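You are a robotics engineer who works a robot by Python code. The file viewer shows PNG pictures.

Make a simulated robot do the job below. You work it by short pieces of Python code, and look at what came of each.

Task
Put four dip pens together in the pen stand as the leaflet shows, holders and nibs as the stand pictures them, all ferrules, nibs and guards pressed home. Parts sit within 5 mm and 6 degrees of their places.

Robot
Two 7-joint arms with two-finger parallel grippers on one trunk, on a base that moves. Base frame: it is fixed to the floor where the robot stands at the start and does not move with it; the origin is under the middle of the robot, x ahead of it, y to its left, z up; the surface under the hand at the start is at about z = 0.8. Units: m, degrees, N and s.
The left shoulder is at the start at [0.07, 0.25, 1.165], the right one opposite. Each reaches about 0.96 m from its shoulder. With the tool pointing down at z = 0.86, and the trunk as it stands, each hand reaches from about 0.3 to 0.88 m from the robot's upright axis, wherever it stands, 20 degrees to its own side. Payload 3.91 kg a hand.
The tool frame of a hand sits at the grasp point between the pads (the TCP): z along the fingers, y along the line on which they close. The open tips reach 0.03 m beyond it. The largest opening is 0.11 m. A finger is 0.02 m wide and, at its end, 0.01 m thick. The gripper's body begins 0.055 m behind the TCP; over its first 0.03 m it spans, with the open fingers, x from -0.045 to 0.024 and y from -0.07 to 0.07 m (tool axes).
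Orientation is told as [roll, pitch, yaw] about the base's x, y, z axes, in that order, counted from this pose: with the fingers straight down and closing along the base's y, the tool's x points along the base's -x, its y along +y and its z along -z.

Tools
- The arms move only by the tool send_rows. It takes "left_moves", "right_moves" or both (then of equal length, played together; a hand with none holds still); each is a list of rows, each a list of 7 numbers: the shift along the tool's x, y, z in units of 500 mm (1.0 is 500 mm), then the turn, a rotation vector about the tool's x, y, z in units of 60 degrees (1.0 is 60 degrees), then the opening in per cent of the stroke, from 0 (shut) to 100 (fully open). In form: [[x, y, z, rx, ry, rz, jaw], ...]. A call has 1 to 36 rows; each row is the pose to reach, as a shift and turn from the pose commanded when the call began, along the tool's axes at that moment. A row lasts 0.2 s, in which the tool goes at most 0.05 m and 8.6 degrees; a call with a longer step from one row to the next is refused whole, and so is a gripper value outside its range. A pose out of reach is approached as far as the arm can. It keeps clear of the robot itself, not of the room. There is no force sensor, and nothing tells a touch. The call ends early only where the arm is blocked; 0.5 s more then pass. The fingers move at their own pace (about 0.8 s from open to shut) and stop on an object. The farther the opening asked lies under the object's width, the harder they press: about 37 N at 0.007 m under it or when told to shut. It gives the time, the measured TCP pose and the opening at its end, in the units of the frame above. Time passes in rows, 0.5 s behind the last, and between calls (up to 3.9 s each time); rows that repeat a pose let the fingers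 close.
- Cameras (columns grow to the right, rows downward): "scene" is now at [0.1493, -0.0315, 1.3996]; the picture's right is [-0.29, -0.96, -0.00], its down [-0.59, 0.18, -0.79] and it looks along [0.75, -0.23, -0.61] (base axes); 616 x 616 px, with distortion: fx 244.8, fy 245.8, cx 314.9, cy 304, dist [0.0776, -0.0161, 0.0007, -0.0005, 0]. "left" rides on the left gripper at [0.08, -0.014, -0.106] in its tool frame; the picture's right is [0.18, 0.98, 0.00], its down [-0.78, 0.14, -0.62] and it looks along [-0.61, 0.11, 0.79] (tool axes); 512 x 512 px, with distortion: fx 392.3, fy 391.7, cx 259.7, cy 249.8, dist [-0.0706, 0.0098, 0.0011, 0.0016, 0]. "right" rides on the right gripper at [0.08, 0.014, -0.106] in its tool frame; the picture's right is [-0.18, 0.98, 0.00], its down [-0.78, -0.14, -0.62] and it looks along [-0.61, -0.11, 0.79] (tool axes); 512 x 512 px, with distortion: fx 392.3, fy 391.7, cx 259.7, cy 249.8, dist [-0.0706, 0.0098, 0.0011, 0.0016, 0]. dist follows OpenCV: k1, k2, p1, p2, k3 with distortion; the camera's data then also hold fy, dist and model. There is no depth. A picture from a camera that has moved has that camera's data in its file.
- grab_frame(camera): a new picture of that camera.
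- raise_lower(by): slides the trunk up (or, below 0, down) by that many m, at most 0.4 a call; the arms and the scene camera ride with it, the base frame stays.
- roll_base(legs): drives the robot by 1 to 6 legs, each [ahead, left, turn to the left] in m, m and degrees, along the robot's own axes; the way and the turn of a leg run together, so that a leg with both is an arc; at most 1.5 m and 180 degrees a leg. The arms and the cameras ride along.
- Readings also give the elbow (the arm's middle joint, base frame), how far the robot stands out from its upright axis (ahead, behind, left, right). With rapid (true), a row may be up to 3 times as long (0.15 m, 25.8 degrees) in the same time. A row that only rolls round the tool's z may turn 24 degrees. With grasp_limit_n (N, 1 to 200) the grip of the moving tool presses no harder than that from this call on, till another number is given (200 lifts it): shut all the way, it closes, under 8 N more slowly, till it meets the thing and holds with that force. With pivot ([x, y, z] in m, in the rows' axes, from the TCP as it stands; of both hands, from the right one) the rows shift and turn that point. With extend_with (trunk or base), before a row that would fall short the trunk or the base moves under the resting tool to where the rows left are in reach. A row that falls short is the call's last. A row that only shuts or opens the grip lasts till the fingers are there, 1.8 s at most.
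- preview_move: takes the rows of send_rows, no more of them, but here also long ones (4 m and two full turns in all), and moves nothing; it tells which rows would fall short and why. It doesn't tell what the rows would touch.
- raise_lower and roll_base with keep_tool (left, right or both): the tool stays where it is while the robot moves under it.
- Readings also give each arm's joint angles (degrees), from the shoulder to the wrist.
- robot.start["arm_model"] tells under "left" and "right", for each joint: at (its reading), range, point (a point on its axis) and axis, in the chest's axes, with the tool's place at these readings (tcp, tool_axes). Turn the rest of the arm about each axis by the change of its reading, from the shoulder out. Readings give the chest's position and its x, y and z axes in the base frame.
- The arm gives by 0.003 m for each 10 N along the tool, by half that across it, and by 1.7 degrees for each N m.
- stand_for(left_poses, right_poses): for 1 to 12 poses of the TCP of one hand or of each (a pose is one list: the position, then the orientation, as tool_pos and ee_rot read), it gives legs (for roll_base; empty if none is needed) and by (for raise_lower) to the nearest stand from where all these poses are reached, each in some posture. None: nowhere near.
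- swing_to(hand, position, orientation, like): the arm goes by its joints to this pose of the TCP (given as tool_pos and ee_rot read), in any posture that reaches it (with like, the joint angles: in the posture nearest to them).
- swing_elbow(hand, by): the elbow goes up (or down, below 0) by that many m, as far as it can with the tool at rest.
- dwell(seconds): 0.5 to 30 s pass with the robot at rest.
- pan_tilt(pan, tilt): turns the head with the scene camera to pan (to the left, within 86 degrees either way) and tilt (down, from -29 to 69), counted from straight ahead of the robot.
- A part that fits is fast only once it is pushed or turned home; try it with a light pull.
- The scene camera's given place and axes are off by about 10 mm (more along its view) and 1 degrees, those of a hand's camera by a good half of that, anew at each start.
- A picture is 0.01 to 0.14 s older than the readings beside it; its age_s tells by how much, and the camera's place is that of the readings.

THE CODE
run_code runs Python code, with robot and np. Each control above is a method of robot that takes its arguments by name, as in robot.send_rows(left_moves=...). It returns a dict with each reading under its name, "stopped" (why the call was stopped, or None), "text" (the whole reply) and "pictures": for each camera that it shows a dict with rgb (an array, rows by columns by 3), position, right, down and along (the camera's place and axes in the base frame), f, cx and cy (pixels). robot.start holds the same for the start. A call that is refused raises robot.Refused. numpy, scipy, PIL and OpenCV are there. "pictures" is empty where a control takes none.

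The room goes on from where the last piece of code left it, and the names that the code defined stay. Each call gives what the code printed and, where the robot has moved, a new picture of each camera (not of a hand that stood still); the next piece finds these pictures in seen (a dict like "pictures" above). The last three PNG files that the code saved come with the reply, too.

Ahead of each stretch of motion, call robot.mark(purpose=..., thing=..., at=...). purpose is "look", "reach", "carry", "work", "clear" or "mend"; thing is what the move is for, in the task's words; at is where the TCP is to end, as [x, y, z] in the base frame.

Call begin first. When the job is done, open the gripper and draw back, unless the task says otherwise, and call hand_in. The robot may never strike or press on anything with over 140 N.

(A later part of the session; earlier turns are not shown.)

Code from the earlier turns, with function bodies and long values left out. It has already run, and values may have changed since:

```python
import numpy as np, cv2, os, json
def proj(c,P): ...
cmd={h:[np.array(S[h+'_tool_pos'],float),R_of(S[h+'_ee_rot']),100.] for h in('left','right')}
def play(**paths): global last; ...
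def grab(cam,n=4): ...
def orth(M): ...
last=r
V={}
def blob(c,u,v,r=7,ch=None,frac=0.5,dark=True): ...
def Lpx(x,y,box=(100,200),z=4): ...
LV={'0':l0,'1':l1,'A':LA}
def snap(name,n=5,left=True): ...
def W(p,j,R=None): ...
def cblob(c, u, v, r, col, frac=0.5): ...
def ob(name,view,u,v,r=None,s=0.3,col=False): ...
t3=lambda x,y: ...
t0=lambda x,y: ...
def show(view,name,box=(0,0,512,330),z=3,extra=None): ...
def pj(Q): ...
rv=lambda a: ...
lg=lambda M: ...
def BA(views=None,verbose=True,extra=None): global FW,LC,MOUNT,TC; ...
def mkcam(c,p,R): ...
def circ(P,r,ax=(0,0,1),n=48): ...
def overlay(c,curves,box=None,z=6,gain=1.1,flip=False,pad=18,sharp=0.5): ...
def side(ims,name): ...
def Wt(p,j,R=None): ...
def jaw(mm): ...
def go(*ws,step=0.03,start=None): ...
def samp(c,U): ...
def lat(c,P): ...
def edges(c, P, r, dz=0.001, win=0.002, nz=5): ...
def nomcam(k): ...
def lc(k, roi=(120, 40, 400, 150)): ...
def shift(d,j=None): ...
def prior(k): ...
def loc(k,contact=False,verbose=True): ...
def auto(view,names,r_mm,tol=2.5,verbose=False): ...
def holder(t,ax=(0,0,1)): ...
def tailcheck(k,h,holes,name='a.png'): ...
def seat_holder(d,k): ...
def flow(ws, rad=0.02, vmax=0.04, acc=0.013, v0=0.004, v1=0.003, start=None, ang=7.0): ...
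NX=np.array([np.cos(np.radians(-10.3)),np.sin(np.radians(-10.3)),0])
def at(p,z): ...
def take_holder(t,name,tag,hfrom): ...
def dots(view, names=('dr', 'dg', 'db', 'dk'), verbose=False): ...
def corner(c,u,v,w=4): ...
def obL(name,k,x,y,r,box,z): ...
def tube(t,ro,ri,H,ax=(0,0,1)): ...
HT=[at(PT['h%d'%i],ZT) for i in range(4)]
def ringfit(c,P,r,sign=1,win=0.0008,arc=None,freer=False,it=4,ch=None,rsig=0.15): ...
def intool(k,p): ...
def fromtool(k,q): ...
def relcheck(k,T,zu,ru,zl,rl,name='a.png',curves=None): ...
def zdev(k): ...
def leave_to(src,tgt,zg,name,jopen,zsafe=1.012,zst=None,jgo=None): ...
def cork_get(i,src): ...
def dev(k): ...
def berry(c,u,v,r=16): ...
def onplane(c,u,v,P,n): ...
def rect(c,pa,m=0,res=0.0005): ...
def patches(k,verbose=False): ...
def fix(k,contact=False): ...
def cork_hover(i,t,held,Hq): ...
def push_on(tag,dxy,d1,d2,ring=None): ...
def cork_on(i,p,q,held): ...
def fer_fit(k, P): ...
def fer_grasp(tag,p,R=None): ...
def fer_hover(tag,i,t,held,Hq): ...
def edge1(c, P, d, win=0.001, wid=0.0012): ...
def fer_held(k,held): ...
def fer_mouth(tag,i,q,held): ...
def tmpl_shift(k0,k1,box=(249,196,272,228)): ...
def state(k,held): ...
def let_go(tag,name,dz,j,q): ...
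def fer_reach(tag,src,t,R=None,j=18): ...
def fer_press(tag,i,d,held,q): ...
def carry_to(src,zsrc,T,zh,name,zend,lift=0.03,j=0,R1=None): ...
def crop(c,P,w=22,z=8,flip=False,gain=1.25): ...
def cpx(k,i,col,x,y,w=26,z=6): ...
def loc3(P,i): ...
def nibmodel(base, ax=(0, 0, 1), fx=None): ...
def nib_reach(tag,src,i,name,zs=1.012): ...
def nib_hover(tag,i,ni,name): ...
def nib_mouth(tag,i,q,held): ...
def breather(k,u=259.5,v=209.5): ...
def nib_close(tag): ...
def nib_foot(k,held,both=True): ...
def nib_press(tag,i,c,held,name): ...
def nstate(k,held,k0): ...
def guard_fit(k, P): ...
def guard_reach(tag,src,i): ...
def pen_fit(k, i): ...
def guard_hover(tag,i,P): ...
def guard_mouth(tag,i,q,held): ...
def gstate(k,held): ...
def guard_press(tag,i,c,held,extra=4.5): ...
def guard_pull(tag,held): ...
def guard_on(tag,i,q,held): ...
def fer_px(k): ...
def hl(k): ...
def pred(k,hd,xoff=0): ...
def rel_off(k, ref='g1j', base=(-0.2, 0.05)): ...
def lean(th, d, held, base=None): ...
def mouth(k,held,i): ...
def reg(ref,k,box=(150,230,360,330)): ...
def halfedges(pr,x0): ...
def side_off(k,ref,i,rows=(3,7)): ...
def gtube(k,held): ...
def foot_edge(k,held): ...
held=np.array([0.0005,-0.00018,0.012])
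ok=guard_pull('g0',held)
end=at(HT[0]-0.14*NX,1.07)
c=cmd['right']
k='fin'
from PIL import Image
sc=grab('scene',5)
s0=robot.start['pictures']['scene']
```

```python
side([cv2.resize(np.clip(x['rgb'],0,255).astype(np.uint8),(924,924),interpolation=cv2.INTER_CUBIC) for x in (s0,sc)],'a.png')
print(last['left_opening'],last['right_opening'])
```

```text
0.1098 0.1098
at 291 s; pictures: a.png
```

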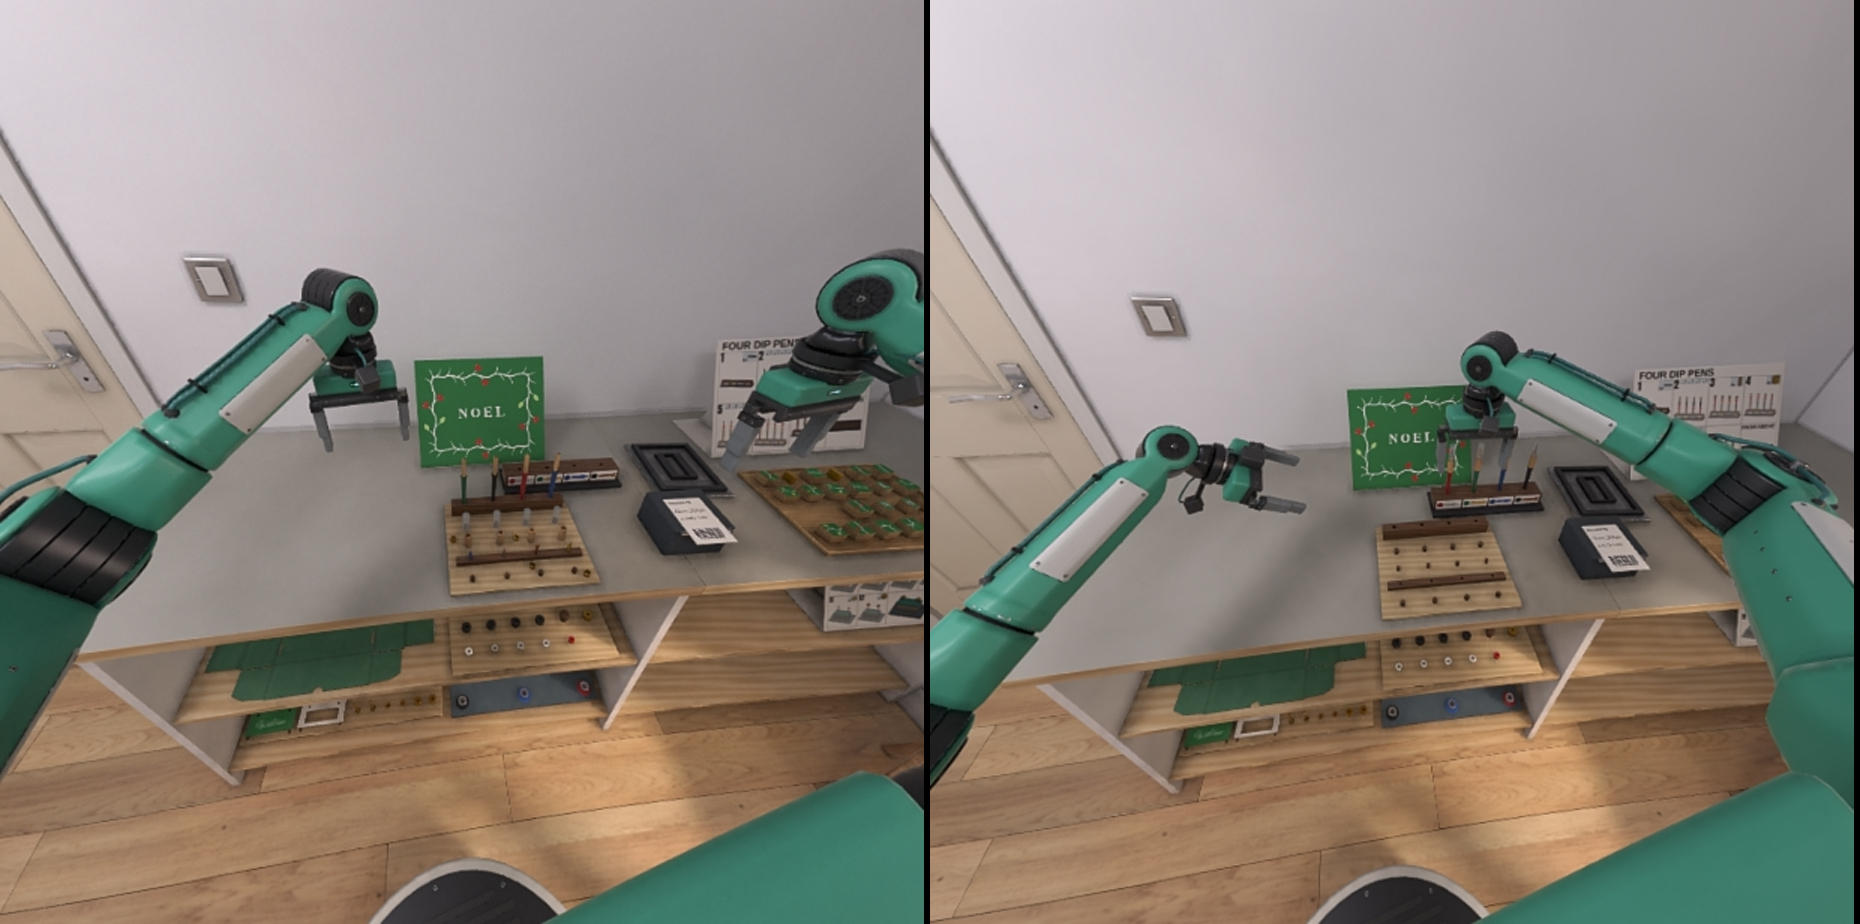

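Request:
hand_in()

```text
Handed in.
```

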